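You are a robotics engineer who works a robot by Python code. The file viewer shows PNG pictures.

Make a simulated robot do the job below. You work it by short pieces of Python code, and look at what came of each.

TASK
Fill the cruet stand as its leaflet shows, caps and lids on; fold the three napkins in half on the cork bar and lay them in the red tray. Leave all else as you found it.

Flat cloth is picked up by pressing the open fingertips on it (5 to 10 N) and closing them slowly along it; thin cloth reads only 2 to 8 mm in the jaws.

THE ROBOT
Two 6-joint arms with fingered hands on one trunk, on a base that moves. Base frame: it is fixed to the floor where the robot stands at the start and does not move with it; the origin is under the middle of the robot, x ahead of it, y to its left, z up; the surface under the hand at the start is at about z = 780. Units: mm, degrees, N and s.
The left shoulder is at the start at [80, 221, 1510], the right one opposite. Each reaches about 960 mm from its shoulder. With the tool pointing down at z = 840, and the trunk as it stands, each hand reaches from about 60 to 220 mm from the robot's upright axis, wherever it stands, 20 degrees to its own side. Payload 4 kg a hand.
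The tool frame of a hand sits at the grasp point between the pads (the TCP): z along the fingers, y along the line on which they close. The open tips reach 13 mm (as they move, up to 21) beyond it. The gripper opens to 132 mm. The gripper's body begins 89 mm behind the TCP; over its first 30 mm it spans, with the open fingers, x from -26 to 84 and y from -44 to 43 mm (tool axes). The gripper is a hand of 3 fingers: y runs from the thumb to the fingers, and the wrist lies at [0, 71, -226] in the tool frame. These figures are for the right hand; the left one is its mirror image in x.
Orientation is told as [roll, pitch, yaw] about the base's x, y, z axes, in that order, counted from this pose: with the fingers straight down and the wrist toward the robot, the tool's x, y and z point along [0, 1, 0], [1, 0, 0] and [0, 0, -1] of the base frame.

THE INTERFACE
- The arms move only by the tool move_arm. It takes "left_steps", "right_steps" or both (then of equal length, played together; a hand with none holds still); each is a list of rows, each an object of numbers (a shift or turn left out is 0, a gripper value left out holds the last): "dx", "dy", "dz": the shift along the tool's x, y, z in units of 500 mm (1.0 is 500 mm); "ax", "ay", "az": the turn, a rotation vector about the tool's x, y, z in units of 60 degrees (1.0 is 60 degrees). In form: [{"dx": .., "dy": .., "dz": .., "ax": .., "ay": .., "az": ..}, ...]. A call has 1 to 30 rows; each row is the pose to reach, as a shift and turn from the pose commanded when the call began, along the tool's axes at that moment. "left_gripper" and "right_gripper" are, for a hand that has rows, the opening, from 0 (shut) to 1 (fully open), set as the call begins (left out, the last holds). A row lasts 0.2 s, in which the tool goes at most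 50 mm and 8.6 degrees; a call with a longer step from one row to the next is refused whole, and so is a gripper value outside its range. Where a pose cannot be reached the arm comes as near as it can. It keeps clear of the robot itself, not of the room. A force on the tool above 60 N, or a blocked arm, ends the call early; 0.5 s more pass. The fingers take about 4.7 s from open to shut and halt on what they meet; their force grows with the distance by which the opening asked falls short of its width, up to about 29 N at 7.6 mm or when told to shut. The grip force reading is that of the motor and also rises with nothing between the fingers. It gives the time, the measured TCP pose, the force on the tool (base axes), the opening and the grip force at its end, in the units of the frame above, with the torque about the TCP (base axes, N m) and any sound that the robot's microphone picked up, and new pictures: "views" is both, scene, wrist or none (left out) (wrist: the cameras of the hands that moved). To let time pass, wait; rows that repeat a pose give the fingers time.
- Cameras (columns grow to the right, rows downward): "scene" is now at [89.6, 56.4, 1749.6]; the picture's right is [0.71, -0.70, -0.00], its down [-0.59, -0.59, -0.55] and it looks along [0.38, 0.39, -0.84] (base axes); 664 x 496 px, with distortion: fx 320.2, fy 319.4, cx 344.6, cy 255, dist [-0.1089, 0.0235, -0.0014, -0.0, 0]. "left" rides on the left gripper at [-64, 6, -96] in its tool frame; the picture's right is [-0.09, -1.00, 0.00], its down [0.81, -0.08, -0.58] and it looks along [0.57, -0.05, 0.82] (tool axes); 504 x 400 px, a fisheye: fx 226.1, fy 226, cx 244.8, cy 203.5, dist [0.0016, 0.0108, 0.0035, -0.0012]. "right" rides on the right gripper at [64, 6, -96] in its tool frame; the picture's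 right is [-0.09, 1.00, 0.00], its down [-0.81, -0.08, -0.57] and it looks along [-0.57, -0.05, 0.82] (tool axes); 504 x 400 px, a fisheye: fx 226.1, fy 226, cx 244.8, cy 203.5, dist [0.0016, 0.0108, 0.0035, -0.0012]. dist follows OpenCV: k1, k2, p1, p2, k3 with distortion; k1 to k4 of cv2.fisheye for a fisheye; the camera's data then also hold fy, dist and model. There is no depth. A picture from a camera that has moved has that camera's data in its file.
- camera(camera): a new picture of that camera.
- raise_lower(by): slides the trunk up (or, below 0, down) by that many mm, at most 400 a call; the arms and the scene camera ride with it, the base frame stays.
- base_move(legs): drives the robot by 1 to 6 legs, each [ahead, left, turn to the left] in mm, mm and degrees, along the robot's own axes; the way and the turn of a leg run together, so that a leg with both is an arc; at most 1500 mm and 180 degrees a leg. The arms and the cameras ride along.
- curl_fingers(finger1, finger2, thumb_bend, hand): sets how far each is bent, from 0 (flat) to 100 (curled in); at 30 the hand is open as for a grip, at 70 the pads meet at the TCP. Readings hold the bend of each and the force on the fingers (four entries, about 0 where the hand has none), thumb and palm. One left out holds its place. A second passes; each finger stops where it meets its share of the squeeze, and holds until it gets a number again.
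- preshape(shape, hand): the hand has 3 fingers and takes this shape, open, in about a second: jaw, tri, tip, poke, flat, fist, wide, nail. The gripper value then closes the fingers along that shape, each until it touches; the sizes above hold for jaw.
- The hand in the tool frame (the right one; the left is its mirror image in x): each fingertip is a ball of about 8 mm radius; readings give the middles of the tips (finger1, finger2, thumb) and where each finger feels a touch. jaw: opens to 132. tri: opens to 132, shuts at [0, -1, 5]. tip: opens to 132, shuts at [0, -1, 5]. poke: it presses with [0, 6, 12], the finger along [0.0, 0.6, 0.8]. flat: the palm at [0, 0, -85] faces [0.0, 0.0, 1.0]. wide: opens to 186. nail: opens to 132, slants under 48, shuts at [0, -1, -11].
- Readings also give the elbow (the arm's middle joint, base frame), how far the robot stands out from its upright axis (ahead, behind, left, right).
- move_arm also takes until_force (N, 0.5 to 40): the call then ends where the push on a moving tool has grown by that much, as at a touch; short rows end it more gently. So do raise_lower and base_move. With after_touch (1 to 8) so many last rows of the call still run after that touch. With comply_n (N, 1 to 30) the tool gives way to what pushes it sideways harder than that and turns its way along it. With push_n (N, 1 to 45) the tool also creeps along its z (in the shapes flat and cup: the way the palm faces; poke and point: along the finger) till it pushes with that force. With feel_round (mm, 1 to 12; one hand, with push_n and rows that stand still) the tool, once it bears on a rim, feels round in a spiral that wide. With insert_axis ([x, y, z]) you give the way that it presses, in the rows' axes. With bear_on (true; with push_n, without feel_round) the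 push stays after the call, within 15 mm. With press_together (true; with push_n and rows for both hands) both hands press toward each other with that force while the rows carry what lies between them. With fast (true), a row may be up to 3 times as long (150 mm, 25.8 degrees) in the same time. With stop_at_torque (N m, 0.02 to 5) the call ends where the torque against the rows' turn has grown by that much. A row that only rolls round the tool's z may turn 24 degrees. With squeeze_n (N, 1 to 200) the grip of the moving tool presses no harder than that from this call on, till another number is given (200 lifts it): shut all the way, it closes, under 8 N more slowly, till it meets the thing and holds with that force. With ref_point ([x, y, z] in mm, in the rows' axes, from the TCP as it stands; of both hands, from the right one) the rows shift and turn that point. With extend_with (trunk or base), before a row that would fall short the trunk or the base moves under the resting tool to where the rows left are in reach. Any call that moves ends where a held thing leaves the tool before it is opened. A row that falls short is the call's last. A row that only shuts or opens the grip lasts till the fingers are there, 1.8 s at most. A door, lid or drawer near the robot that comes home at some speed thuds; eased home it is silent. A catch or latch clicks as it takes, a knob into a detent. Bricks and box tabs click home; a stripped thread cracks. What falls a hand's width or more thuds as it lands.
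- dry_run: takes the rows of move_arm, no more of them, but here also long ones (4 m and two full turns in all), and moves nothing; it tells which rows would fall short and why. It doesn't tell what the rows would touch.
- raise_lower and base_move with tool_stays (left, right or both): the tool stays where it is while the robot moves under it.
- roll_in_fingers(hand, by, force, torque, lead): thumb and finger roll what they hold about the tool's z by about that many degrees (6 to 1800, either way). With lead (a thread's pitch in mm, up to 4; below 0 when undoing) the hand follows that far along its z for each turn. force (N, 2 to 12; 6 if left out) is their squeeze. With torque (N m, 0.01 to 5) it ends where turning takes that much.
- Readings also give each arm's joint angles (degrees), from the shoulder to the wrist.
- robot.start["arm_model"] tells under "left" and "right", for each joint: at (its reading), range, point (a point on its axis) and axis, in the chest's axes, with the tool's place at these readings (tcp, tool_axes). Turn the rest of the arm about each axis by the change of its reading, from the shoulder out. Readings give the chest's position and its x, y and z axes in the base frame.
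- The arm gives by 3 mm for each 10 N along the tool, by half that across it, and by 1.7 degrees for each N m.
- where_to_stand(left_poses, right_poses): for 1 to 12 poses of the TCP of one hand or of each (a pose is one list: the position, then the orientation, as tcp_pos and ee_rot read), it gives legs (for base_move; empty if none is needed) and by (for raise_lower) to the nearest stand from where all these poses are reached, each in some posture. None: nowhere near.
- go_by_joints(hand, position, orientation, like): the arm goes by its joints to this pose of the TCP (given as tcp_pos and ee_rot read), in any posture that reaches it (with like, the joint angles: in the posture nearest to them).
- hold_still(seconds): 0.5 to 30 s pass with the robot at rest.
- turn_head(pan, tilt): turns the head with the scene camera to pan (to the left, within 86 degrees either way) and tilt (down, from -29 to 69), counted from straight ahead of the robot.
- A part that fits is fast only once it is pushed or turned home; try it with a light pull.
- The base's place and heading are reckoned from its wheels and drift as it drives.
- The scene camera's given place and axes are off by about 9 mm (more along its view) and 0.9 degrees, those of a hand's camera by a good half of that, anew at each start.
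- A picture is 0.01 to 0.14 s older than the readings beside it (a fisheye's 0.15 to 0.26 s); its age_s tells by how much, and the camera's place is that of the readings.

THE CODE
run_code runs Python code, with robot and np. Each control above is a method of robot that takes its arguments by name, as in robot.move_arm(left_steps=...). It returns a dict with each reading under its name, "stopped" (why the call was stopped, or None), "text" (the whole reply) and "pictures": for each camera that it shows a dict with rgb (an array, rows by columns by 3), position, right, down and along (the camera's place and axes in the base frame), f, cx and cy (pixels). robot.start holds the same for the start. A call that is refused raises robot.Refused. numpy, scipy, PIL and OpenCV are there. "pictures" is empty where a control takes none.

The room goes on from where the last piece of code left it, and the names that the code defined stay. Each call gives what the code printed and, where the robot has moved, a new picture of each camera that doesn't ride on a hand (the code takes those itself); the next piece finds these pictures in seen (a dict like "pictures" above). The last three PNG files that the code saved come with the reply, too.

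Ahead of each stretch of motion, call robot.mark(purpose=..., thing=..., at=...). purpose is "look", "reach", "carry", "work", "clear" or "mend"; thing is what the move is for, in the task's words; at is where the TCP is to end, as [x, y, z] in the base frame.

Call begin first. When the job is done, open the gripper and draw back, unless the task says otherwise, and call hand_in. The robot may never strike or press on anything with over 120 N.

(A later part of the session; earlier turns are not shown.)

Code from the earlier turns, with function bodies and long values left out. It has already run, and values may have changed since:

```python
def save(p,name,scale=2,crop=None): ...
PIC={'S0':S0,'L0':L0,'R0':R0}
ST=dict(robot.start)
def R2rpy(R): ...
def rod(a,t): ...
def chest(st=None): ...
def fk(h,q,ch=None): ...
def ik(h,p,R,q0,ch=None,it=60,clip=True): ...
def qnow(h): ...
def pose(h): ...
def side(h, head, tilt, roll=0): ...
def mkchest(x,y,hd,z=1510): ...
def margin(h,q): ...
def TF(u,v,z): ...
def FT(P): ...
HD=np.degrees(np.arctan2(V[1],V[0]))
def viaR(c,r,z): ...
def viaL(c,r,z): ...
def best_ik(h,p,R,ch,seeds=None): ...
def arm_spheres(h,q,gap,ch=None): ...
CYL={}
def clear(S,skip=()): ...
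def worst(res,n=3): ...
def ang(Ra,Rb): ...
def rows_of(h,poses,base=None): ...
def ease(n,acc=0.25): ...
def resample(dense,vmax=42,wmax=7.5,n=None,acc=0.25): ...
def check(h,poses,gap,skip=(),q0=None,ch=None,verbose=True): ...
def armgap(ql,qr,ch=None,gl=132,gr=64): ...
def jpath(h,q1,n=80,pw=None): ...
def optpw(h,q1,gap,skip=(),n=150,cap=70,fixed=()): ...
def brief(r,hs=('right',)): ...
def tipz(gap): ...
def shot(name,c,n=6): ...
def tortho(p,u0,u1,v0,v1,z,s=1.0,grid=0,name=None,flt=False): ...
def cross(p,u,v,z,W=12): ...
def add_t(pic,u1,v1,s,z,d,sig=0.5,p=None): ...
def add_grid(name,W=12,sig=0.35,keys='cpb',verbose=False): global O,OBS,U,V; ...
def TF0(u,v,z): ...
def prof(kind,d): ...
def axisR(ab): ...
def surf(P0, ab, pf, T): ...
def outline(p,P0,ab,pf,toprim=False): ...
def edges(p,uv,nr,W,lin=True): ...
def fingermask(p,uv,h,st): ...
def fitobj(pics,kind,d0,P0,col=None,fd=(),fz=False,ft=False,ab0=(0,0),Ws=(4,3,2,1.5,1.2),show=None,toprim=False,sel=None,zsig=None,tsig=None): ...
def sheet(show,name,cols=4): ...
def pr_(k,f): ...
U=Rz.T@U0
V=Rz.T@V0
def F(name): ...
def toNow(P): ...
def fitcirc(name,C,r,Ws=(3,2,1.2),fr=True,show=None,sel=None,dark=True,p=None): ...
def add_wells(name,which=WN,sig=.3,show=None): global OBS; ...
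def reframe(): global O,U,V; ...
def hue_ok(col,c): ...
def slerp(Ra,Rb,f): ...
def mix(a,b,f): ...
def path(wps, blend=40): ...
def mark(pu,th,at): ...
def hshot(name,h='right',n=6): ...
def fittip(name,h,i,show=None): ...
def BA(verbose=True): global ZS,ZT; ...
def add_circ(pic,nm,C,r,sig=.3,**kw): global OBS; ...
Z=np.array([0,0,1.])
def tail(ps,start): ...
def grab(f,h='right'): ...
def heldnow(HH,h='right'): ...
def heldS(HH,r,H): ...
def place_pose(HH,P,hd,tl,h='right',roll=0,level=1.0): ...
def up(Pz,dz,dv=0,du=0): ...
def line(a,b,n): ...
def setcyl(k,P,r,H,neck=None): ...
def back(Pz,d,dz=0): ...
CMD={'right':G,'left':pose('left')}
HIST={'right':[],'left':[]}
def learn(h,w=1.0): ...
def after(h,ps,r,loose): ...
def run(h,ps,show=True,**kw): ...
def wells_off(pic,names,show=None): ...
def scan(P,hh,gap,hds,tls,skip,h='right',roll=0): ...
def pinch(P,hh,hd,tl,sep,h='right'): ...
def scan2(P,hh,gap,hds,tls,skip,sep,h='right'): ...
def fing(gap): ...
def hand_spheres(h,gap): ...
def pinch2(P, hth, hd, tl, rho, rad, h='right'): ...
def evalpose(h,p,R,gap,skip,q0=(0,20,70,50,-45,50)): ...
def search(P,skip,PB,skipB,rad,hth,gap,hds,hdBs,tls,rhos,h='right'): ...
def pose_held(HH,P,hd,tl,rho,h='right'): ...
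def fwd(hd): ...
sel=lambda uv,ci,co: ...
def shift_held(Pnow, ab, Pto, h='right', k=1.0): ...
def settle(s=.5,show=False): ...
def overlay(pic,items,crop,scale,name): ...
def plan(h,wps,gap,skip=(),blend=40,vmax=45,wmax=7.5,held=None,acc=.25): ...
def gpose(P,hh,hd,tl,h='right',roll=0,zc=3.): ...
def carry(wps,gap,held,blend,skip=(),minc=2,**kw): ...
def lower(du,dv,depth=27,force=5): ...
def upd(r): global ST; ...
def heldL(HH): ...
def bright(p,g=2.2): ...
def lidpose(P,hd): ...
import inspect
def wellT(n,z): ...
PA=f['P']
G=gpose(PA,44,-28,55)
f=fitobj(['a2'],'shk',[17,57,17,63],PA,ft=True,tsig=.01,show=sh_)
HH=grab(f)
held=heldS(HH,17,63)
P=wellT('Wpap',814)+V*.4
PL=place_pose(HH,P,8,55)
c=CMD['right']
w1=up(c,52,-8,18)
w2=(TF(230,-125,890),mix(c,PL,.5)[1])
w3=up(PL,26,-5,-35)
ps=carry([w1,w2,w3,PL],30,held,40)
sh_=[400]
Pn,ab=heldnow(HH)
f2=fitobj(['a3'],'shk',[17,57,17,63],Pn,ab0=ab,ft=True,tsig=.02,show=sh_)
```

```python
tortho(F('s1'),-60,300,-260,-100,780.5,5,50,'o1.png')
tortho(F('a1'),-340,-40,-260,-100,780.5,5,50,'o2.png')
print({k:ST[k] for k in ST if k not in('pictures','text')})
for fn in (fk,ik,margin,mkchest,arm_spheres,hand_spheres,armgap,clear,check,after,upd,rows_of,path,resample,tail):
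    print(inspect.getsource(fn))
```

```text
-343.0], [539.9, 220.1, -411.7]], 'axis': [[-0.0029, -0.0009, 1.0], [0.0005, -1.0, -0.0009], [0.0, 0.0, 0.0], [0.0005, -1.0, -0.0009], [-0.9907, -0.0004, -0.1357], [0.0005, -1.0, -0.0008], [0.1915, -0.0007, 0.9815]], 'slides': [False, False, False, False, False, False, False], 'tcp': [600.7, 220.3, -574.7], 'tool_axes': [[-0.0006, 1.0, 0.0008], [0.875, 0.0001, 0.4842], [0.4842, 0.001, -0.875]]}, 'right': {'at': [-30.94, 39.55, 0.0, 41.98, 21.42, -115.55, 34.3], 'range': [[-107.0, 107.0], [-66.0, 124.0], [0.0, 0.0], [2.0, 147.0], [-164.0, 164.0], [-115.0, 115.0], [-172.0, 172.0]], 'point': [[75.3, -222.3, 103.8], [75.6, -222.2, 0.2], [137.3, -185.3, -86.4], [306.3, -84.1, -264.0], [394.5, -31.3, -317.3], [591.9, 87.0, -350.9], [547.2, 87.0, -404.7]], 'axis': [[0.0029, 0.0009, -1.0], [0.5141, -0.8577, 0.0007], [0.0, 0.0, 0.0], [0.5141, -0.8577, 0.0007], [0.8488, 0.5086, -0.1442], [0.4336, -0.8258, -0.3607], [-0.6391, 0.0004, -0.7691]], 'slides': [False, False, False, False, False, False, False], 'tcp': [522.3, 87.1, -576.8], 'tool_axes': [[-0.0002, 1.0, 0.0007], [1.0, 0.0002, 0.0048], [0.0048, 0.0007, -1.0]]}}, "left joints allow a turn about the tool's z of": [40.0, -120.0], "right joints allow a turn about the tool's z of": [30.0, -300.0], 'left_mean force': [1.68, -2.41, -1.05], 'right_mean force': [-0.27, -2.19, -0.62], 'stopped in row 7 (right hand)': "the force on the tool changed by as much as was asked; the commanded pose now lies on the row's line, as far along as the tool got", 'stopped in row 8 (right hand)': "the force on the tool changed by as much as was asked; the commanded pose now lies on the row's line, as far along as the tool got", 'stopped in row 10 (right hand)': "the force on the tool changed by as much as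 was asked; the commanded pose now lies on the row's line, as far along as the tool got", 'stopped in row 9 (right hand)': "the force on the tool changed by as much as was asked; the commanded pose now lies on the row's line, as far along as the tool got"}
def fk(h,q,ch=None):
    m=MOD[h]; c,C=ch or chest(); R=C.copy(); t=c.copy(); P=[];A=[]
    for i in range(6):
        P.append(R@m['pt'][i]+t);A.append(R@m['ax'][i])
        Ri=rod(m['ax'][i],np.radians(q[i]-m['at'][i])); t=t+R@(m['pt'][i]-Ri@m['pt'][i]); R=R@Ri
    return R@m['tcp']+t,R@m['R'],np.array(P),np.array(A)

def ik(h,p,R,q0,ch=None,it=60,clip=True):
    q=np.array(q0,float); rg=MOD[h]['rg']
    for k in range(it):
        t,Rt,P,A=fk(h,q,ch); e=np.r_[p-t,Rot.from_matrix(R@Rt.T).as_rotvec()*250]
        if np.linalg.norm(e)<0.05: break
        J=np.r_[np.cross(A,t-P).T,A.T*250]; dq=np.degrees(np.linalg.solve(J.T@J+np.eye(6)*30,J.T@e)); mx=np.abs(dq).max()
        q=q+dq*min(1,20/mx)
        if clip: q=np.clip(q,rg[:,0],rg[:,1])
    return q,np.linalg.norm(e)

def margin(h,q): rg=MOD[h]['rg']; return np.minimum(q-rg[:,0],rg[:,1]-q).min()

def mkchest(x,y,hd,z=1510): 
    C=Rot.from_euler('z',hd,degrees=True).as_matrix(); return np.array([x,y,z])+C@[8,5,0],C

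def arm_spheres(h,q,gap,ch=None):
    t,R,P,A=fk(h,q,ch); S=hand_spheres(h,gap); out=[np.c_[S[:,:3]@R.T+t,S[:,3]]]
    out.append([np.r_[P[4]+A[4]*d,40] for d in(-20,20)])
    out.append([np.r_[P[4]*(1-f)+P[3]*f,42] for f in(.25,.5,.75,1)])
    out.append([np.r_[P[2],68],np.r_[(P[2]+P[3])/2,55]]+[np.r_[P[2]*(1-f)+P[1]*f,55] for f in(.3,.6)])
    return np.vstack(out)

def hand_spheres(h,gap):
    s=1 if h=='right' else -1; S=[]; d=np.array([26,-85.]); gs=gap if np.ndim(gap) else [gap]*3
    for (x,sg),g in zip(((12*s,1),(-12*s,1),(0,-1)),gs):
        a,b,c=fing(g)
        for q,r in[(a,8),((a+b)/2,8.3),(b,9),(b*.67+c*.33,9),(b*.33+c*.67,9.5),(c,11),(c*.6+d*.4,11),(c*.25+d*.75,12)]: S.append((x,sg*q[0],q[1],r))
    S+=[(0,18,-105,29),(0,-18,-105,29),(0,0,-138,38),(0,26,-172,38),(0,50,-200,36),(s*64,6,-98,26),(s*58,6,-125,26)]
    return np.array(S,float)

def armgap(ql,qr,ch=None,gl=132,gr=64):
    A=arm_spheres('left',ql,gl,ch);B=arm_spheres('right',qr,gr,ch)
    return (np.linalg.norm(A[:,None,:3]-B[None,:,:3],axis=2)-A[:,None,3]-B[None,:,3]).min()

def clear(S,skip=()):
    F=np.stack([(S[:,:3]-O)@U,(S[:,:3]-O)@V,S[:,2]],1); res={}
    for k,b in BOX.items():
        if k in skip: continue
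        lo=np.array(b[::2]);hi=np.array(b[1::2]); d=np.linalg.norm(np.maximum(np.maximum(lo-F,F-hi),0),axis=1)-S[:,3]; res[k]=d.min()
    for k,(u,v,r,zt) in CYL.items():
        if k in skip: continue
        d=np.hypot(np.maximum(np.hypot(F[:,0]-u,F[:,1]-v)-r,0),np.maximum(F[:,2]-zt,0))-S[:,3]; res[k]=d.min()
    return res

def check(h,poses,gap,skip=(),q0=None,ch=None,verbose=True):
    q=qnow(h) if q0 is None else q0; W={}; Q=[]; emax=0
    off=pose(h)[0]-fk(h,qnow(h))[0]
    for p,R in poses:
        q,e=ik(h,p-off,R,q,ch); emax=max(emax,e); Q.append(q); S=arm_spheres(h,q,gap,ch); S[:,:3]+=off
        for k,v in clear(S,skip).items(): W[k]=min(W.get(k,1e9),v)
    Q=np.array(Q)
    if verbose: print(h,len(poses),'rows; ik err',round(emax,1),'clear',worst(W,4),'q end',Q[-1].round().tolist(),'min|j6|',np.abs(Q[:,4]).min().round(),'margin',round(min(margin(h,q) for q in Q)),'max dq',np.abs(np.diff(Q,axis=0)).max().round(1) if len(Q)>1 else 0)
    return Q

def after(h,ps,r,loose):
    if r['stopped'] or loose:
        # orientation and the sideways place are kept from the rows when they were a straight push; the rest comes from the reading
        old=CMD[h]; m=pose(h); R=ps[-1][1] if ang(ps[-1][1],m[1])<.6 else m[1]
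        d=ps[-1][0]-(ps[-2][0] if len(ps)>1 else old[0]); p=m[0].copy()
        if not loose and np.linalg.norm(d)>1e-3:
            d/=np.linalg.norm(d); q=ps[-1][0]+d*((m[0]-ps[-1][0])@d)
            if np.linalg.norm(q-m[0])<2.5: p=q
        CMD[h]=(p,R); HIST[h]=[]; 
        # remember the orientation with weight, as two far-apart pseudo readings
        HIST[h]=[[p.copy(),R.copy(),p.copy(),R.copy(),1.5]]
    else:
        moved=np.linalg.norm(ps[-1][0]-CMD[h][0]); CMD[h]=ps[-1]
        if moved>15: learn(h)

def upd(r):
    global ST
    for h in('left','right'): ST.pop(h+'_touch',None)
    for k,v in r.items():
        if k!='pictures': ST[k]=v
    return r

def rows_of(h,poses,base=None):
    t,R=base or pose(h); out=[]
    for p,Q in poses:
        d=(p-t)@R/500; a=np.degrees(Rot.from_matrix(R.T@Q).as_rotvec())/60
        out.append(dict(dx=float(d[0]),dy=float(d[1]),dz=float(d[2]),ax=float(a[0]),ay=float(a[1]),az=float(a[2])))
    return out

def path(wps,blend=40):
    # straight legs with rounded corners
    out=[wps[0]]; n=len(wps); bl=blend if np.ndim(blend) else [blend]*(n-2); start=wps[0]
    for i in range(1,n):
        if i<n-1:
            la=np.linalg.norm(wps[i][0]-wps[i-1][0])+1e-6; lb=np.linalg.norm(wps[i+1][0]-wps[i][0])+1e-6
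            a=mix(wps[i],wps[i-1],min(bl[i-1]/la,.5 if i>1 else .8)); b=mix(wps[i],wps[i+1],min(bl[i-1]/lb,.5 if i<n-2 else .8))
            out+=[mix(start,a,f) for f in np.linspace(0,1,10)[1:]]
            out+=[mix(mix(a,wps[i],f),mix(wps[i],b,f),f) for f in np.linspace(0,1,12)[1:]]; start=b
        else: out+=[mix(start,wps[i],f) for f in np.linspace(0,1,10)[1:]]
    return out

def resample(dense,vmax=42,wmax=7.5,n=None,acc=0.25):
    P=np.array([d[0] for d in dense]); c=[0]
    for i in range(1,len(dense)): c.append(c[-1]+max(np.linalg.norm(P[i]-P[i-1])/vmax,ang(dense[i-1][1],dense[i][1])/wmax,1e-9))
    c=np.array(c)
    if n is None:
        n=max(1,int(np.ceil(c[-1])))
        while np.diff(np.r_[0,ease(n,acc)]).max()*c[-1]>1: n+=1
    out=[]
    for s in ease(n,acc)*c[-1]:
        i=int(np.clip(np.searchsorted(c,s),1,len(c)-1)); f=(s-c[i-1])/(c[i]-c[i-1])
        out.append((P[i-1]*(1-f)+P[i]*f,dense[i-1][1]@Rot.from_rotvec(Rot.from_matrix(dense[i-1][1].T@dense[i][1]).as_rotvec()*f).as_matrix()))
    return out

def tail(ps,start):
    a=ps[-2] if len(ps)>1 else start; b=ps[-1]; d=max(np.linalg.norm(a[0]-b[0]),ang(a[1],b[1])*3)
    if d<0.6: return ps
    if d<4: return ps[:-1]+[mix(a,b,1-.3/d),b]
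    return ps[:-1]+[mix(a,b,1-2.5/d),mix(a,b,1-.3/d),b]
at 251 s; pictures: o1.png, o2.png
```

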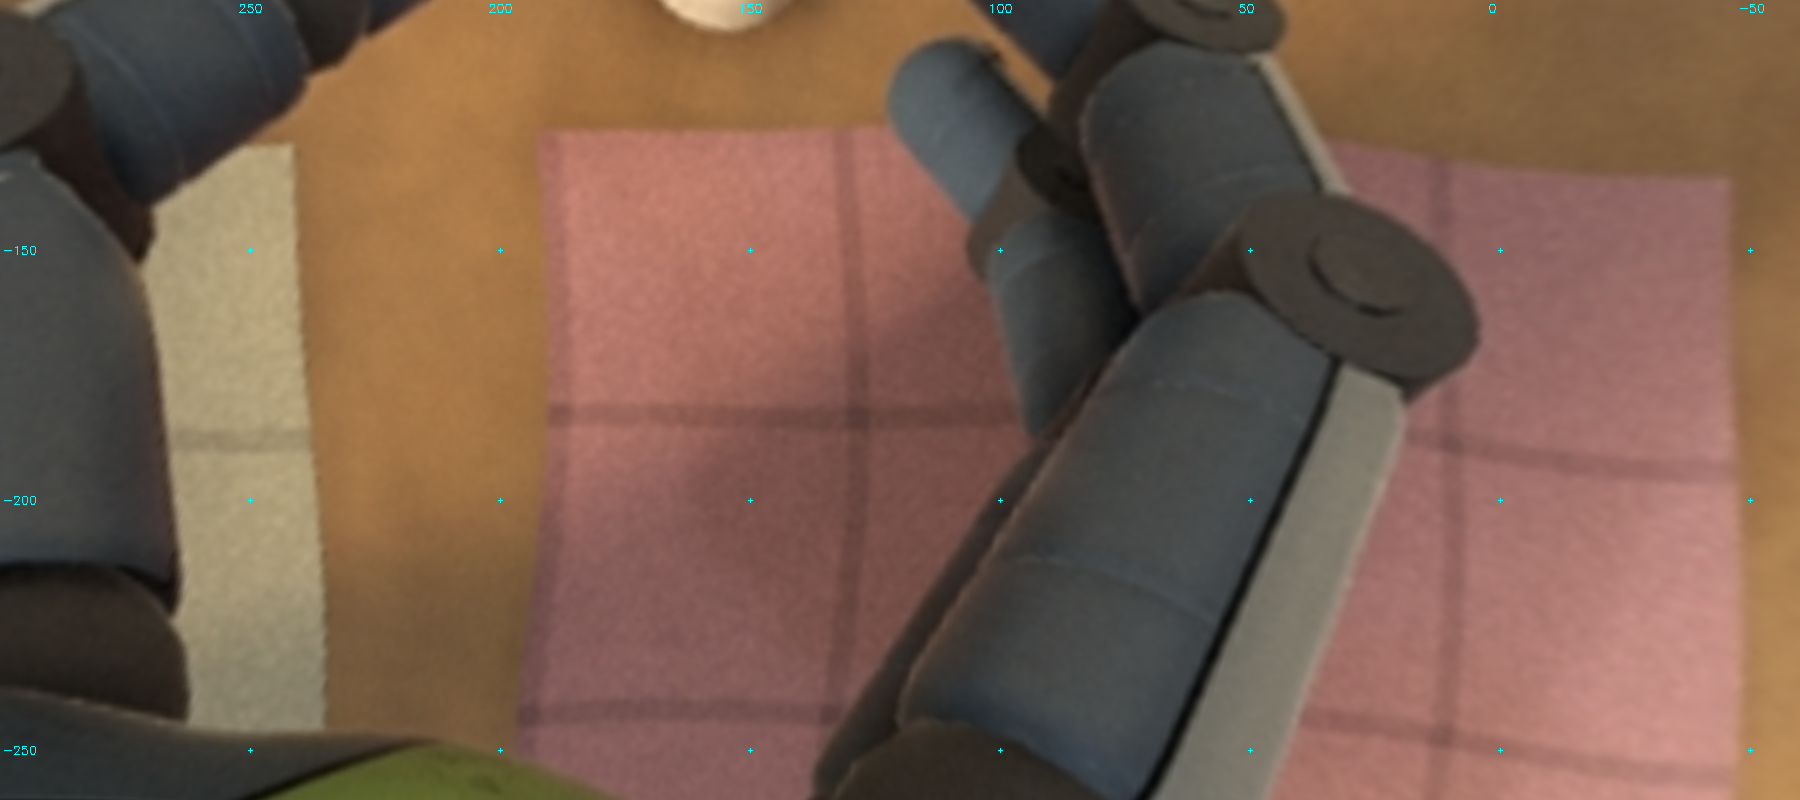

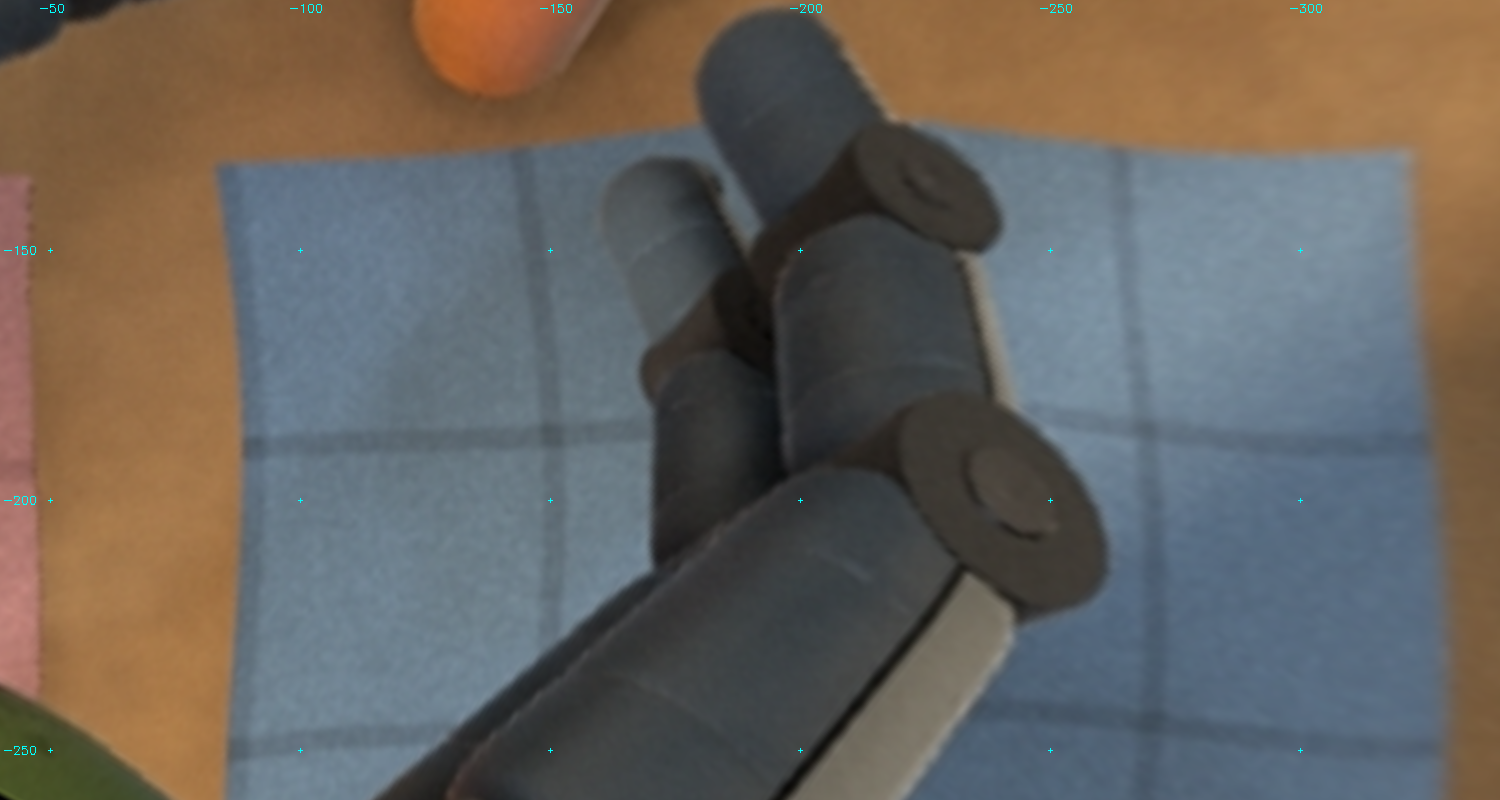

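```python
def chestAt(u,v,hd=0,z=1290.5):
    P=TF(u,v,0); return mkchest(P[0],P[1],HD+hd,z)
print(FT(np.r_[ST['robot x, y, heading'][:2],0]), chest()[0], chestAt(442,-680)[0])
Q0={'right':(0,20,70,50,-45,50),'left':(0,20,70,-50,-45,-50)}
def bestik(h,p,R,ch,seeds=None):
    out=[]
    s=1 if h=='right' else -1
    for q0 in seeds or [(0,20,70,s*50,-45,s*50),(0,20,70,0,-80,s*90),(0,20,70,-s*50,-45,s*130),(0,20,70,s*120,45,-s*40),(0,20,70,-s*120,45,-s*100),(0,20,70,0,45,s*90)]:
        q,e=ik(h,p,R,q0,ch)
        if e<1 and not any(np.abs(q-o).max()<2 for o in out): out.append(q)
    return out
def rep(h,uvz,hd,tl,ch,gap=40,roll=0,skip=('table',)):
    p=TF(*uvz); R=side(h,HD+hd,tl,roll); s=f'{h[0]} {uvz} hd{hd} tl{tl}: '
    for q in bestik(h,p,R,ch): s+=f'{q.round().astype(int).tolist()} m{margin(h,q):.0f} {worst(clear(arm_spheres(h,q,gap,ch),skip),2)} ; '
    print(s)
for z in (1290,1400,1500):
    ch=chestAt(442,-680,0,z); print('chest',z)
    for tl,v,zz in ((-15,-148,793),(0,-148,793),(15,-148,793),(45,-350,800),(70,-350,805)):
        rep('left',(440,v,zz),0,tl,ch); rep('right',(275,v,zz),0,tl,ch)
```

```text
[ 441.7 -680.5    0. ] [ 100.7  435.  1290.5] [ 104.66998901  435.7052673  1290.5       ]
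chest 1290
l (440, -148, 793) hd0 tl-15: [-17, 24, 80, -137, 100, -58] m15 [('stand', 10), ('wall', 36)] ; 
r (275, -148, 793) hd0 tl-15: [2, 20, 85, 44, -115, 109] m0 [('wall', 36), ('shelf', 115)] ; [2, 20, 85, -136, 115, -71] m0 [('wall', 36), ('shelf', 115)] ; 
l (440, -148, 793) hd0 tl0: [-19, 16, 93, -143, 93, -63] m21 [('stand', 12), ('tray', 32)] ; 
r (275, -148, 793) hd0 tl0: [3, 12, 99, 42, -108, 102] m7 [('wall', 60), ('shelf', 112)] ; [3, 12, 99, -138, 108, -78] m7 [('wall', 60), ('shelf', 112)] ; 
l (440, -148, 793) hd0 tl15: [-22, 8, 103, 32, -82, 110] m33 [('stand', 10), ('tray', 25)] ; [-22, 8, 103, -148, 82, -70] m16 [('stand', 10), ('tray', 25)] ; 
r (275, -148, 793) hd0 tl15: [3, 3, 109, 41, -97, 92] m18 [('wall', 88), ('shelf', 131)] ; [3, 3, 109, -139, 97, -88] m18 [('wall', 88), ('shelf', 131)] ; 
l (440, -350, 800) hd0 tl45: [-61, -32, 129, -14, -42, 140] m18 [('tray', 21), ('stand', 172)] ; 
r (275, -350, 800) hd0 tl45: [14, -48, 136, 55, -67, 46] m11 [('tray', 179), ('stand', 263)] ; [14, -48, 136, -125, 67, -134] m11 [('tray', 179), ('stand', 263)] ; 
l (440, -350, 805) hd0 tl70: [-78, -34, 117, 107, 37, 3] m29 [('tray', 22), ('stand', 175)] ; 
r (275, -350, 805) hd0 tl70: [33, -52, 123, 80, -71, -2] m14 [('tray', 179), ('stand', 262)] ; 
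chest 1400
l (440, -148, 793) hd0 tl-15: [-17, 25, 60, -138, 86, -70] m26 [('stand', 10), ('wall', 36)] ; 
r (275, -148, 793) hd0 tl-15: [2, 20, 67, 40, -101, 96] m14 [('wall', 36), ('shelf', 115)] ; [2, 20, 67, -140, 101, -84] m14 [('wall', 36), ('shelf', 115)] ; 
l (440, -148, 793) hd0 tl0: [-19, 15, 77, -142, 79, -74] m22 [('stand', 12), ('tray', 32)] ; 
r (275, -148, 793) hd0 tl0: [3, 10, 83, 40, -94, 90] m21 [('wall', 60), ('shelf', 111)] ; [3, 10, 83, -140, 94, -90] m21 [('wall', 60), ('shelf', 111)] ; 
l (440, -148, 793) hd0 tl15: [-22, 6, 87, 35, -67, 100] m48 [('stand', 10), ('tray', 25)] ; [-22, 6, 87, -145, 67, -80] m19 [('stand', 10), ('tray', 25)] ; 
r (275, -148, 793) hd0 tl15: [3, 1, 92, 41, -84, 80] m31 [('wall', 88), ('shelf', 129)] ; [3, 1, 92, -139, 84, -100] m25 [('wall', 88), ('shelf', 129)] ; 
l (440, -350, 800) hd0 tl45: [-61, -30, 110, -23, -25, 150] m22 [('tray', 21), ('stand', 172)] ; 
r (275, -350, 800) hd0 tl45: [14, -43, 115, 62, -59, 31] m23 [('tray', 179), ('stand', 263)] ; [14, -43, 115, -118, 59, -149] m23 [('tray', 179), ('stand', 263)] ; 
l (440, -350, 805) hd0 tl70: [-78, -28, 95, 84, 35, 32] m29 [('tray', 22), ('stand', 175)] ; [-78, -28, 95, -96, -35, -148] m24 [('tray', 22), ('stand', 175)] ; 
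r (275, -350, 805) hd0 tl70: [34, -43, 100, 84, -70, -17] m23 [('tray', 179), ('stand', 262)] ; [34, -43, 100, -95, 70, 163] m9 [('tray', 179), ('stand', 262)] ; 
chest 1500
l (440, -148, 793) hd0 tl-15: [-17, 41, 12, -131, 64, -94] m10 [('shelf', 6), ('stand', 10)] ; 
r (275, -148, 793) hd0 tl-15: [3, 28, 37, 40, -84, 82] m31 [('wall', 36), ('shelf', 115)] ; [3, 28, 37, -140, 84, -98] m24 [('wall', 36), ('shelf', 115)] ; 
l (440, -148, 793) hd0 tl0: [-19, 19, 53, -137, 64, -87] m27 [('stand', 12), ('tray', 32)] ; 
r (275, -148, 793) hd0 tl0: [3, 14, 60, 41, -80, 78] m35 [('wall', 60), ('shelf', 111)] ; [3, 14, 60, -139, 80, -102] m25 [('wall', 60), ('shelf', 112)] ; 
l (440, -148, 793) hd0 tl15: [-22, 10, 65, -139, 53, -92] m25 [('stand', 10), ('tray', 25)] ; [-22, 10, 65, 41, -53, 88] m62 [('stand', 10), ('tray', 25)] ; 
r (275, -148, 793) hd0 tl15: [3, 4, 72, 44, -71, 68] m44 [('wall', 88), ('shelf', 128)] ; [3, 4, 72, -136, 71, -112] m28 [('wall', 88), ('shelf', 128)] ; 
l (440, -350, 800) hd0 tl45: [-62, -23, 88, 129, 12, 0] m35 [('tray', 21), ('stand', 172)] ; 
r (275, -350, 800) hd0 tl45: [14, -35, 93, 70, -53, 16] m31 [('tray', 179), ('stand', 263)] ; [14, -35, 93, -110, 53, -164] m8 [('tray', 179), ('stand', 263)] ; 
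l (440, -350, 805) hd0 tl70: [-78, -18, 67, 63, 40, 59] m29 [('tray', 22), ('stand', 175)] ; [102, -47, 67, 35, -92, -64] m5 [('tray', 22), ('stand', 175)] ; 
r (275, -350, 805) hd0 tl70: [34, -31, 74, 90, -69, -32] m35 [('tray', 179), ('stand', 262)] ; [34, -31, 74, -90, 69, 148] m24 [('tray', 179), ('stand', 262)] ;
at 251 s; pictures: none, as the robot has not moved
```

```python
tortho(F('p1'),200,520,-300,-100,780.5,5,25,'o1.png')
tortho(F('sc_n') if False else F('s1s'),200,520,-400,-100,780.5,4,25,'o2.png')
def foldpath(h,u0,v0,u1,v1,tl1=65,apex=95,z0=789,z1=812,hd0=0,hd1=0,n=24):
    out=[]
    for s in np.linspace(0,1,n+1):
        # rounded triangle
        tri_=1-np.sqrt((2*s-1)**2+.04)+ (np.sqrt(1.04)-1); tri_/= (np.sqrt(1.04)-.2)
        z=z0+(z1-z0)*s+ (apex-(z1-z0)/2)*tri_
        k=np.sin(min(s/.85,1)*np.pi/2)
        out.append((TF(u0+(u1-u0)*s,v0+(v1-v0)*s,z),side(h,HD+hd0+(hd1-hd0)*s,tl1*k)))
    return out
def evalpath(h,ps,ch,gap=10,skip=('table',),q0=None):
    s=1 if h=='right' else -1
    q=np.array(q0 if q0 is not None else (0,15,80,s*20,-80,s*90) if h=='right' else (-15,15,80,30,-80,105),float); Q=[]; W={}; em=0
    for p,R in ps:
        q,e=ik(h,p,R,q,ch); Q.append(q); em=max(em,e)
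        for k,v in clear(arm_spheres(h,q,gap,ch),skip).items(): W[k]=min(W.get(k,1e9),v)
    Q=np.array(Q); return Q,em,W
for bu in (360,442):
  for bv in (-680,-740,-800):
    for z in (1290,1360,1430):
        ch=chestAt(bu,bv,0,z); s=f'{bu} {bv} {z}: '
        for h,u in(('left',431),('right',287)):
            Q,em,W=evalpath(h,foldpath(h,u,-143,u,-344),ch)
            s+=f"{h[0]} e{em:.0f} m{min(margin(h,q) for q in Q):.0f} j6 {np.abs(Q[:,4]).min():.0f} dq{np.abs(np.diff(Q,axis=0)).max():.0f} {Q[0].round().astype(int).tolist()}->{Q[-1].round().astype(int).tolist()} {worst(W,1)} | "
        print(s)
```

```text
360 -680 1290: l e0 m3 j6 16 dq14 [-11, 14, 96, 40, -98, 111]->[-61, -45, 126, -58, -20, 169] [('stand', 24)] | r e0 m7 j6 14 dq18 [-9, 13, 96, 40, -99, 110]->[-57, -46, 126, -55, -17, 165] [('wall', 55)] | 
360 -680 1360: l e122 m0 j6 7 dq26 [-11, 12, 86, 39, -90, 103]->[-66, -40, 112, -84, -22, 172] [('stand', 24)] | r e132 m0 j6 5 dq37 [-9, 12, 87, 39, -91, 102]->[-64, -42, 113, -87, -20, 172] [('wall', 55)] | 
360 -680 1430: l e0 m30 j6 2 dq53 [-11, 13, 73, 40, -80, 96]->[-61, -36, 97, 65, 19, 50] [('stand', 24)] | r e177 m0 j6 4 dq161 [-9, 13, 74, 40, -82, 95]->[107, -55, 98, 17, -112, -61] [('wall', 55)] | 
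360 -740 1290: l e0 m15 j6 15 dq7 [-9, 23, 83, 40, -96, 107]->[-38, -38, 124, 17, -15, 89] [('stand', 24)] | r e0 m15 j6 16 dq7 [-8, 22, 83, 40, -97, 106]->[-34, -39, 124, 31, -16, 74] [('wall', 55)] | 
360 -740 1360: l e0 m26 j6 6 dq8 [-9, 22, 72, 39, -87, 100]->[-38, -35, 110, 47, -6, 58] [('stand', 24)] | r e0 m25 j6 9 dq8 [-8, 22, 73, 40, -88, 99]->[-34, -36, 111, 66, -9, 39] [('wall', 55)] | 
360 -740 1430: l e0 m18 j6 8 dq19 [-9, 24, 57, 41, -77, 92]->[-38, -30, 95, 146, -8, -41] [('stand', 24)] | r e0 m35 j6 11 dq13 [-8, 24, 58, 40, -78, 91]->[-34, -31, 96, 128, -11, -25] [('wall', 55)] | 
360 -800 1290: l e0 m22 j6 24 dq9 [-8, 33, 66, 40, -92, 102]->[-27, -30, 120, 39, -24, 65] [('stand', 24)] | r e0 m22 j6 26 dq9 [-7, 32, 67, 40, -93, 102]->[-23, -31, 120, 45, -26, 59] [('wall', 55)] | 
360 -800 1360: l e0 m33 j6 17 dq11 [-8, 34, 53, 40, -82, 95]->[-27, -28, 106, 62, -17, 41] [('stand', 24)] | r e0 m32 j6 20 dq11 [-7, 33, 54, 40, -83, 94]->[-23, -29, 107, 66, -20, 36] [('wall', 55)] | 
360 -800 1430: l e0 m27 j6 15 dq19 [-8, 40, 29, 43, -69, 83]->[-27, -24, 91, 100, -15, 2] [('stand', 24)] | r e0 m29 j6 18 dq18 [-7, 40, 31, 43, -70, 82]->[-23, -24, 92, 97, -18, 3] [('wall', 55)] | 
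442 -680 1290: l e0 m1 j6 31 dq7 [-20, 17, 91, 37, -92, 117]->[-74, -32, 121, -58, -35, 171] [('stand', 24)] | r e0 m7 j6 50 dq6 [1, 12, 98, 42, -106, 102]->[12, -52, 128, 77, -52, 13] [('wall', 55)] | 
442 -680 1360: l e79 m0 j6 23 dq10 [-20, 16, 81, 38, -83, 110]->[-75, -30, 108, -73, -32, 172] [('stand', 24)] | r e0 m17 j6 47 dq7 [1, 11, 88, 40, -98, 95]->[12, -48, 114, 84, -51, 1] [('wall', 55)] | 
442 -680 1430: l e175 m0 j6 15 dq16 [-20, 17, 68, 39, -73, 102]->[-80, -24, 91, -89, -35, 172] [('stand', 24)] | r e0 m25 j6 46 dq8 [1, 12, 75, 40, -88, 87]->[12, -41, 99, 92, -51, -10] [('wall', 55)] | 
442 -740 1290: l e0 m20 j6 24 dq8 [-18, 26, 78, 38, -89, 113]->[-57, -28, 119, -35, -24, 145] [('stand', 24)] | r e0 m12 j6 48 dq7 [1, 22, 84, 41, -103, 100]->[5, -43, 125, 71, -48, 24] [('wall', 55)] | 
442 -740 1360: l e0 m4 j6 15 dq9 [-18, 25, 67, 38, -80, 105]->[-57, -26, 106, -57, -16, 168] [('stand', 24)] | r e0 m21 j6 46 dq8 [1, 21, 74, 40, -94, 92]->[5, -39, 112, 80, -46, 11] [('wall', 55)] | 
442 -740 1430: l e170 m0 j6 7 dq22 [-18, 28, 50, 41, -70, 97]->[-62, -21, 90, -95, -19, 172] [('stand', 24)] | r e0 m30 j6 44 dq10 [1, 22, 60, 40, -85, 84]->[5, -34, 97, 90, -45, -3] [('wall', 55)] | 
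442 -800 1290: l e0 m27 j6 22 dq10 [-16, 36, 61, 38, -85, 107]->[-45, -22, 115, -5, -22, 112] [('stand', 24)] | r e0 m17 j6 48 dq9 [1, 32, 68, 40, -98, 96]->[3, -33, 121, 66, -48, 32] [('wall', 55)] | 
442 -800 1360: l e0 m37 j6 10 dq13 [-16, 38, 46, 40, -75, 99]->[-45, -21, 102, -11, -10, 118] [('stand', 24)] | r e0 m26 j6 45 dq11 [1, 32, 56, 40, -89, 88]->[3, -31, 108, 76, -45, 18] [('wall', 55)] | 
442 -800 1430: l e17 m15 j6 0 dq78 [-16, 47, 17, 45, -60, 85]->[-45, -17, 87, 59, 2, 49] [('stand', 23)] | r e0 m32 j6 43 dq17 [1, 38, 34, 41, -77, 77]->[3, -26, 93, 87, -43, 3] [('wall', 55)] |
at 251 s; pictures: o1.png, o2.png
```

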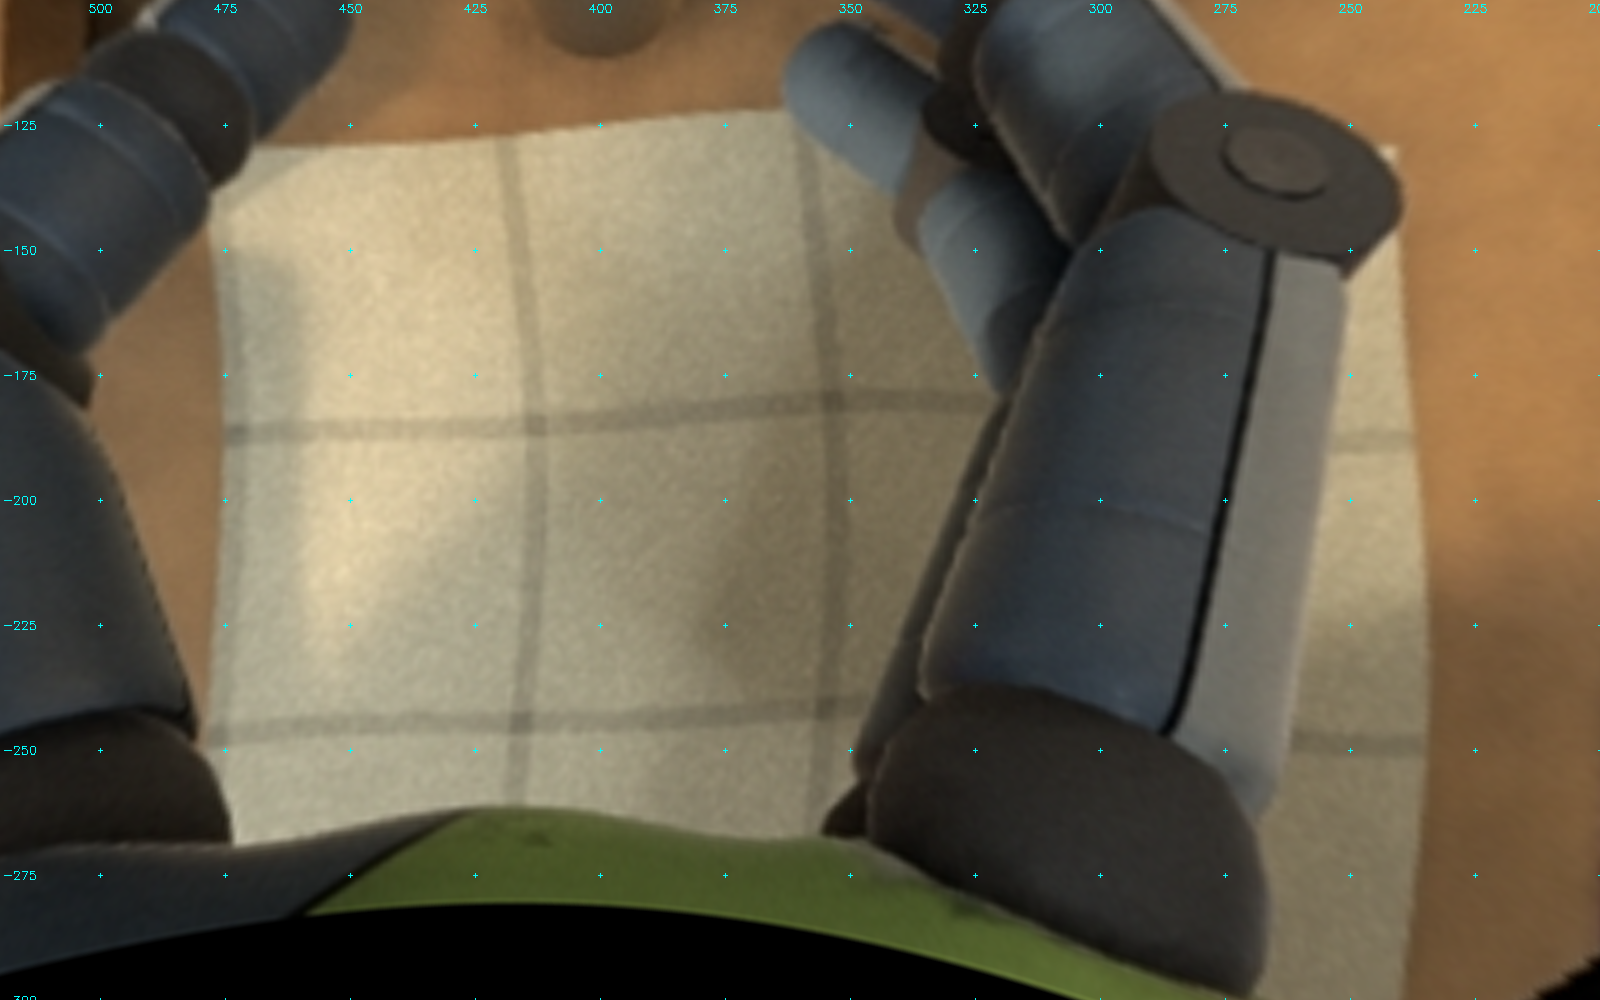

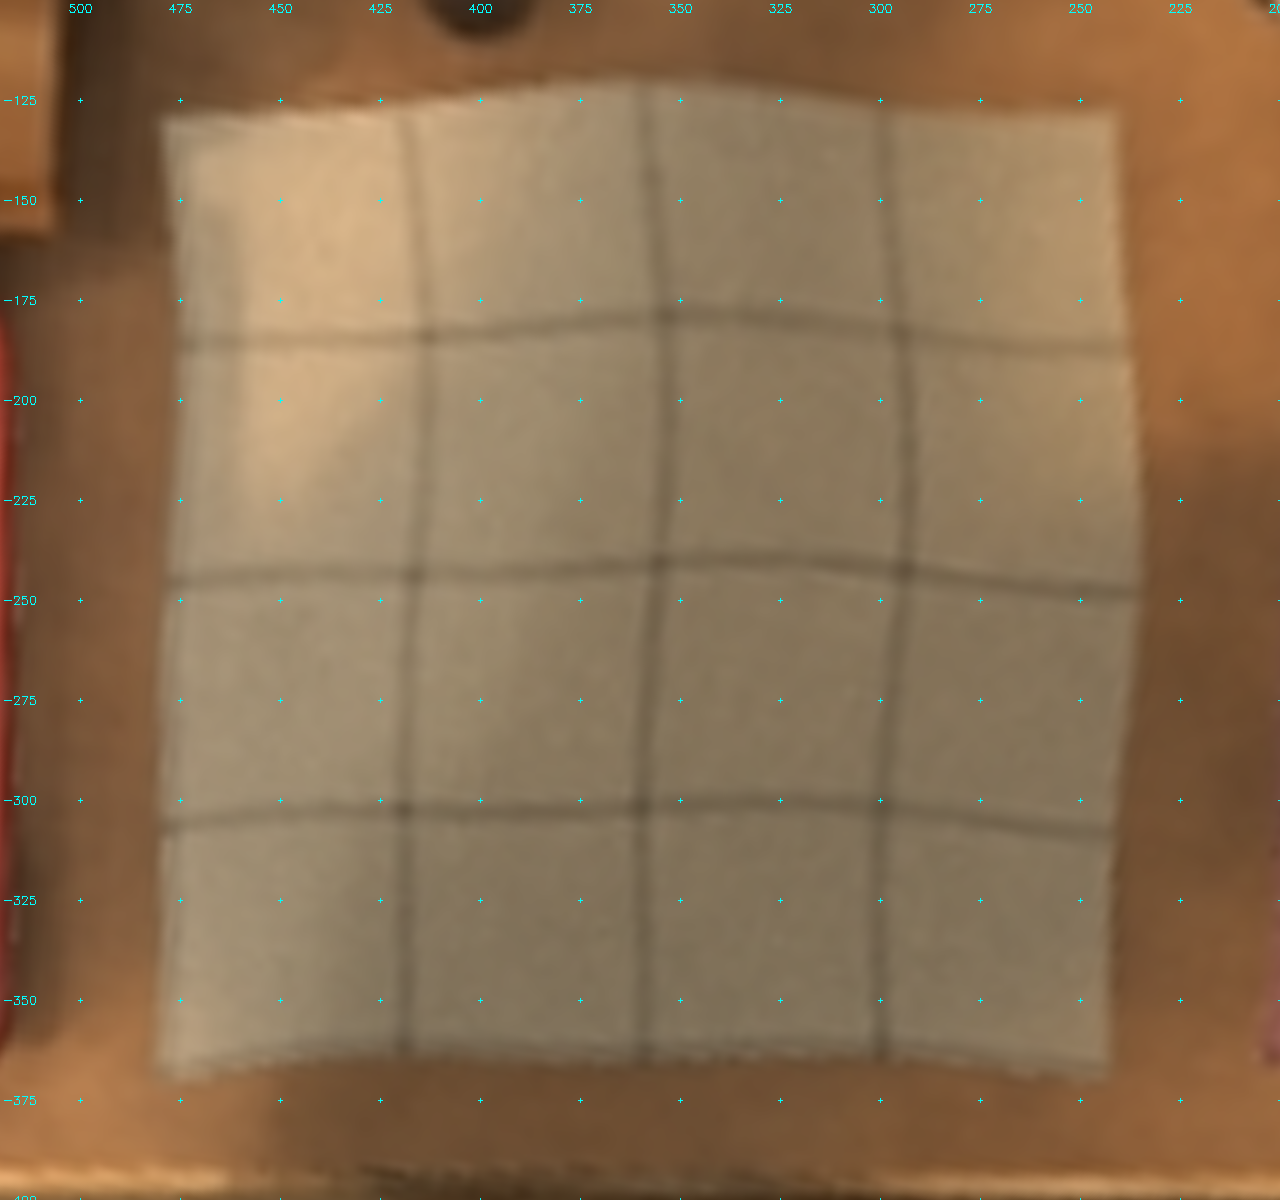

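```python
for bv in (-790,-820):
  ch=chestAt(442,bv,0,1290.5)
  for nm,(uL,uR),vz in (('pick',(431,287),[(-262,789),(-300,960)]),('tray',(742,598),[(-330,960),(-335,900),(-230,795)])):
    for h,u in(('left',uL),('right',uR)):
        for tl in (0,15):
            Q,em,W=evalpath(h,[(TF(u,v,z),side(h,HD,tl)) for v,z in vz],ch,skip=('table','tray'),q0=(0,15,80,40,-90,100))
            print(bv,nm,h,tl,f'e{em:.0f} m{min(margin(h,q) for q in Q):.0f}',Q.round().astype(int).tolist(),worst(W,2))
```

```text
-790 pick left 0 e0 m2 [[-21, 16, 93, 37, -92, 118], [-22, 23, 115, 41, -113, 137]] [('shelf', 80), ('stand', 84)]
-790 pick left 15 e0 m9 [[-23, 7, 103, 31, -81, 111], [-26, 15, 125, 31, -106, 128]] [('stand', 93), ('shelf', 104)]
-790 pick right 0 e72 m0 [[1, 11, 99, 42, -106, 103], [2, 19, 121, 54, -115, 127]] [('shelf', 77), ('leaf', 104)]
-790 pick right 15 e21 m0 [[1, 2, 109, 41, -96, 93], [2, 11, 131, 47, -115, 115]] [('shelf', 115), ('leaf', 140)]
-790 tray left 0 e142 m0 [[23, 21, 121, 65, -115, 120], [22, 13, 119, 56, -115, 107], [17, 19, 88, 43, -115, 89]] [('salt', 34), ('stand', 48)]
-790 tray left 15 e91 m0 [[25, 12, 131, 61, -115, 106], [25, 4, 128, 54, -115, 94], [19, 11, 99, 44, -106, 80]] [('stand', 48), ('salt', 64)]
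-790 tray right 0 e0 m11 [[-39, 28, 106, 31, -104, 144], [-39, 22, 103, 30, -97, 140], [-32, 30, 72, 34, -80, 123]] [('pap', 33), ('stand', 48)]
-790 tray right 15 e0 m18 [[-43, 22, 114, 20, -97, 137], [-44, 16, 111, 19, -89, 135], [-36, 22, 84, 25, -71, 120]] [('stand', 48), ('pap', 61)]
-820 pick left 0 e0 m3 [[-19, 20, 87, 37, -91, 115], [-21, 26, 109, 41, -112, 134]] [('shelf', 80), ('stand', 84)]
-820 pick left 15 e0 m10 [[-22, 11, 98, 32, -81, 109], [-24, 19, 119, 32, -105, 126]] [('stand', 93), ('shelf', 104)]
-820 pick right 0 e62 m0 [[1, 16, 93, 42, -105, 101], [2, 23, 115, 52, -115, 125]] [('shelf', 80), ('leaf', 108)]
-820 pick right 15 e13 m0 [[1, 7, 104, 40, -95, 93], [1, 15, 126, 47, -115, 114]] [('shelf', 117), ('leaf', 143)]
-820 tray left 0 e129 m0 [[21, 23, 116, 62, -115, 117], [21, 16, 114, 54, -115, 106], [16, 24, 82, 42, -112, 88]] [('salt', 34), ('stand', 48)]
-820 tray left 15 e78 m0 [[23, 15, 126, 59, -115, 105], [23, 8, 123, 52, -115, 94], [18, 15, 93, 44, -104, 80]] [('stand', 48), ('salt', 64)]
-820 tray right 0 e0 m12 [[-37, 31, 101, 32, -103, 142], [-37, 25, 98, 31, -96, 138], [-31, 35, 64, 34, -78, 120]] [('pap', 33), ('stand', 48)]
-820 tray right 15 e0 m19 [[-41, 24, 110, 21, -96, 135], [-41, 19, 107, 21, -88, 132], [-34, 26, 77, 27, -70, 117]] [('stand', 48), ('pap', 61)]
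at 251 s; pictures: none, as the robot has not moved
```

```python
def run2(pl,pr,gl=None,gr=None,show=True,**kw):
    assert len(pl)==len(pr)<=30
    if gl is not None: kw['left_gripper']=float(np.clip(gl/132,0,1))
    if gr is not None: kw['right_gripper']=float(np.clip(gr/132,0,1))
    r=upd(robot.move_arm(left_steps=rows_of('left',pl,CMD['left']),right_steps=rows_of('right',pr,CMD['right']),**kw))
    loose=any(k in kw for k in('push_n','comply_n'))
    after('left',pl,r,loose); after('right',pr,r,loose)
    if show:
        brief(r,('left','right'))
        for h in('left','right'): print(' cmd',h,FT(CMD[h][0]),R2rpy(CMD[h][1]).round(1))
    return r
def resync(hs=('left','right')):
    for h in hs: CMD[h]=pose(h); HIST[h]=[[CMD[h][0].copy(),CMD[h][1].copy(),*pose(h),1.]]
def check2(dl,dr,gl,gr,skip=()):
    n=max(len(resample(dl,9,2.5,acc=0)),len(resample(dr,9,2.5,acc=0)))
    a=[dl[0]]+resample(dl,9,2.5,n=n,acc=0); b=[dr[0]]+resample(dr,9,2.5,n=n,acc=0)
    QL=check('left',a,gl,skip); QR=check('right',b,gr,skip)
    print(' arm gap',round(min(armgap(x,y,None,gl,gr) for x,y in zip(QL,QR)),1))
def plan2(wl,wr,gl,gr,blend=40,vmax=45,wmax=7.5,acc=.2,skip=(),dense=False,n=None,fin=True):
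    dl=[CMD['left']]+list(wl); dr=[CMD['right']]+list(wr)
    if not dense: dl=path(dl,blend); dr=path(dr,blend)
    check2(dl,dr,gl,gr,skip)
    n=max(n or 0,len(resample(dl,vmax,wmax,acc=acc)),len(resample(dr,vmax,wmax,acc=acc)))
    pl=resample(dl,vmax,wmax,n=n,acc=acc); pr=resample(dr,vmax,wmax,n=n,acc=acc)
    if fin:
        pl=tail(pl,CMD['left']); pr=tail(pr,CMD['right'])
        while len(pl)<len(pr): pl.append(pl[-1])
        while len(pr)<len(pl): pr.append(pr[-1])
    print(' rows',len(pl)); return pl,pr
def dry(pl,pr):
    r=robot.dry_run(left_steps=rows_of('left',pl,CMD['left']),right_steps=rows_of('right',pr,CMD['right'])); print(r['text'][:900])
def HP(h,u,v,z,tl=0,hd=0,roll=0): return (TF(u,v,z),side(h,HD+hd,tl,roll))
resync(('left',))
c=CMD['right']
pl,pr=plan2([HP('left',760,-255,925,45),HP('left',535,-215,890,25)],[back(c,52,12),HP('right',345,-215,890,25)],90,52,blend=35)
dry(pl,pr)
```

```text
left 48 rows; ik err 0.0 clear [('tray', 62), ('pap', 77), ('shelf', 83), ('stand', 86)] q end [-12.0, -6.0, 134.0, 34.0, -94.0, 106.0] min|j6| 94.0 margin 5 max dq 2.3
right 48 rows; ik err 0.0 clear [('pap', 8), ('stand', 8), ('gjar', 21), ('pep', 22)] q end [-10.0, -6.0, 134.0, 36.0, -96.0, 105.0] min|j6| 45.0 margin 13 max dq 1.2
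 arm gap 57.0
 rows 13
every row is in reach
left fingertips at the last pose, as now bent (base frame): [[595.0, 515.0, 890.0], [574.0, 519.0, 880.0], [559.0, 370.0, 886.0]]
right fingertips at the last pose, as now bent (base frame): [[545.0, 222.0, 890.0], [523.0, 226.0, 880.0], [545.0, 291.0, 886.0]]
at 251 s; pictures: scene
```

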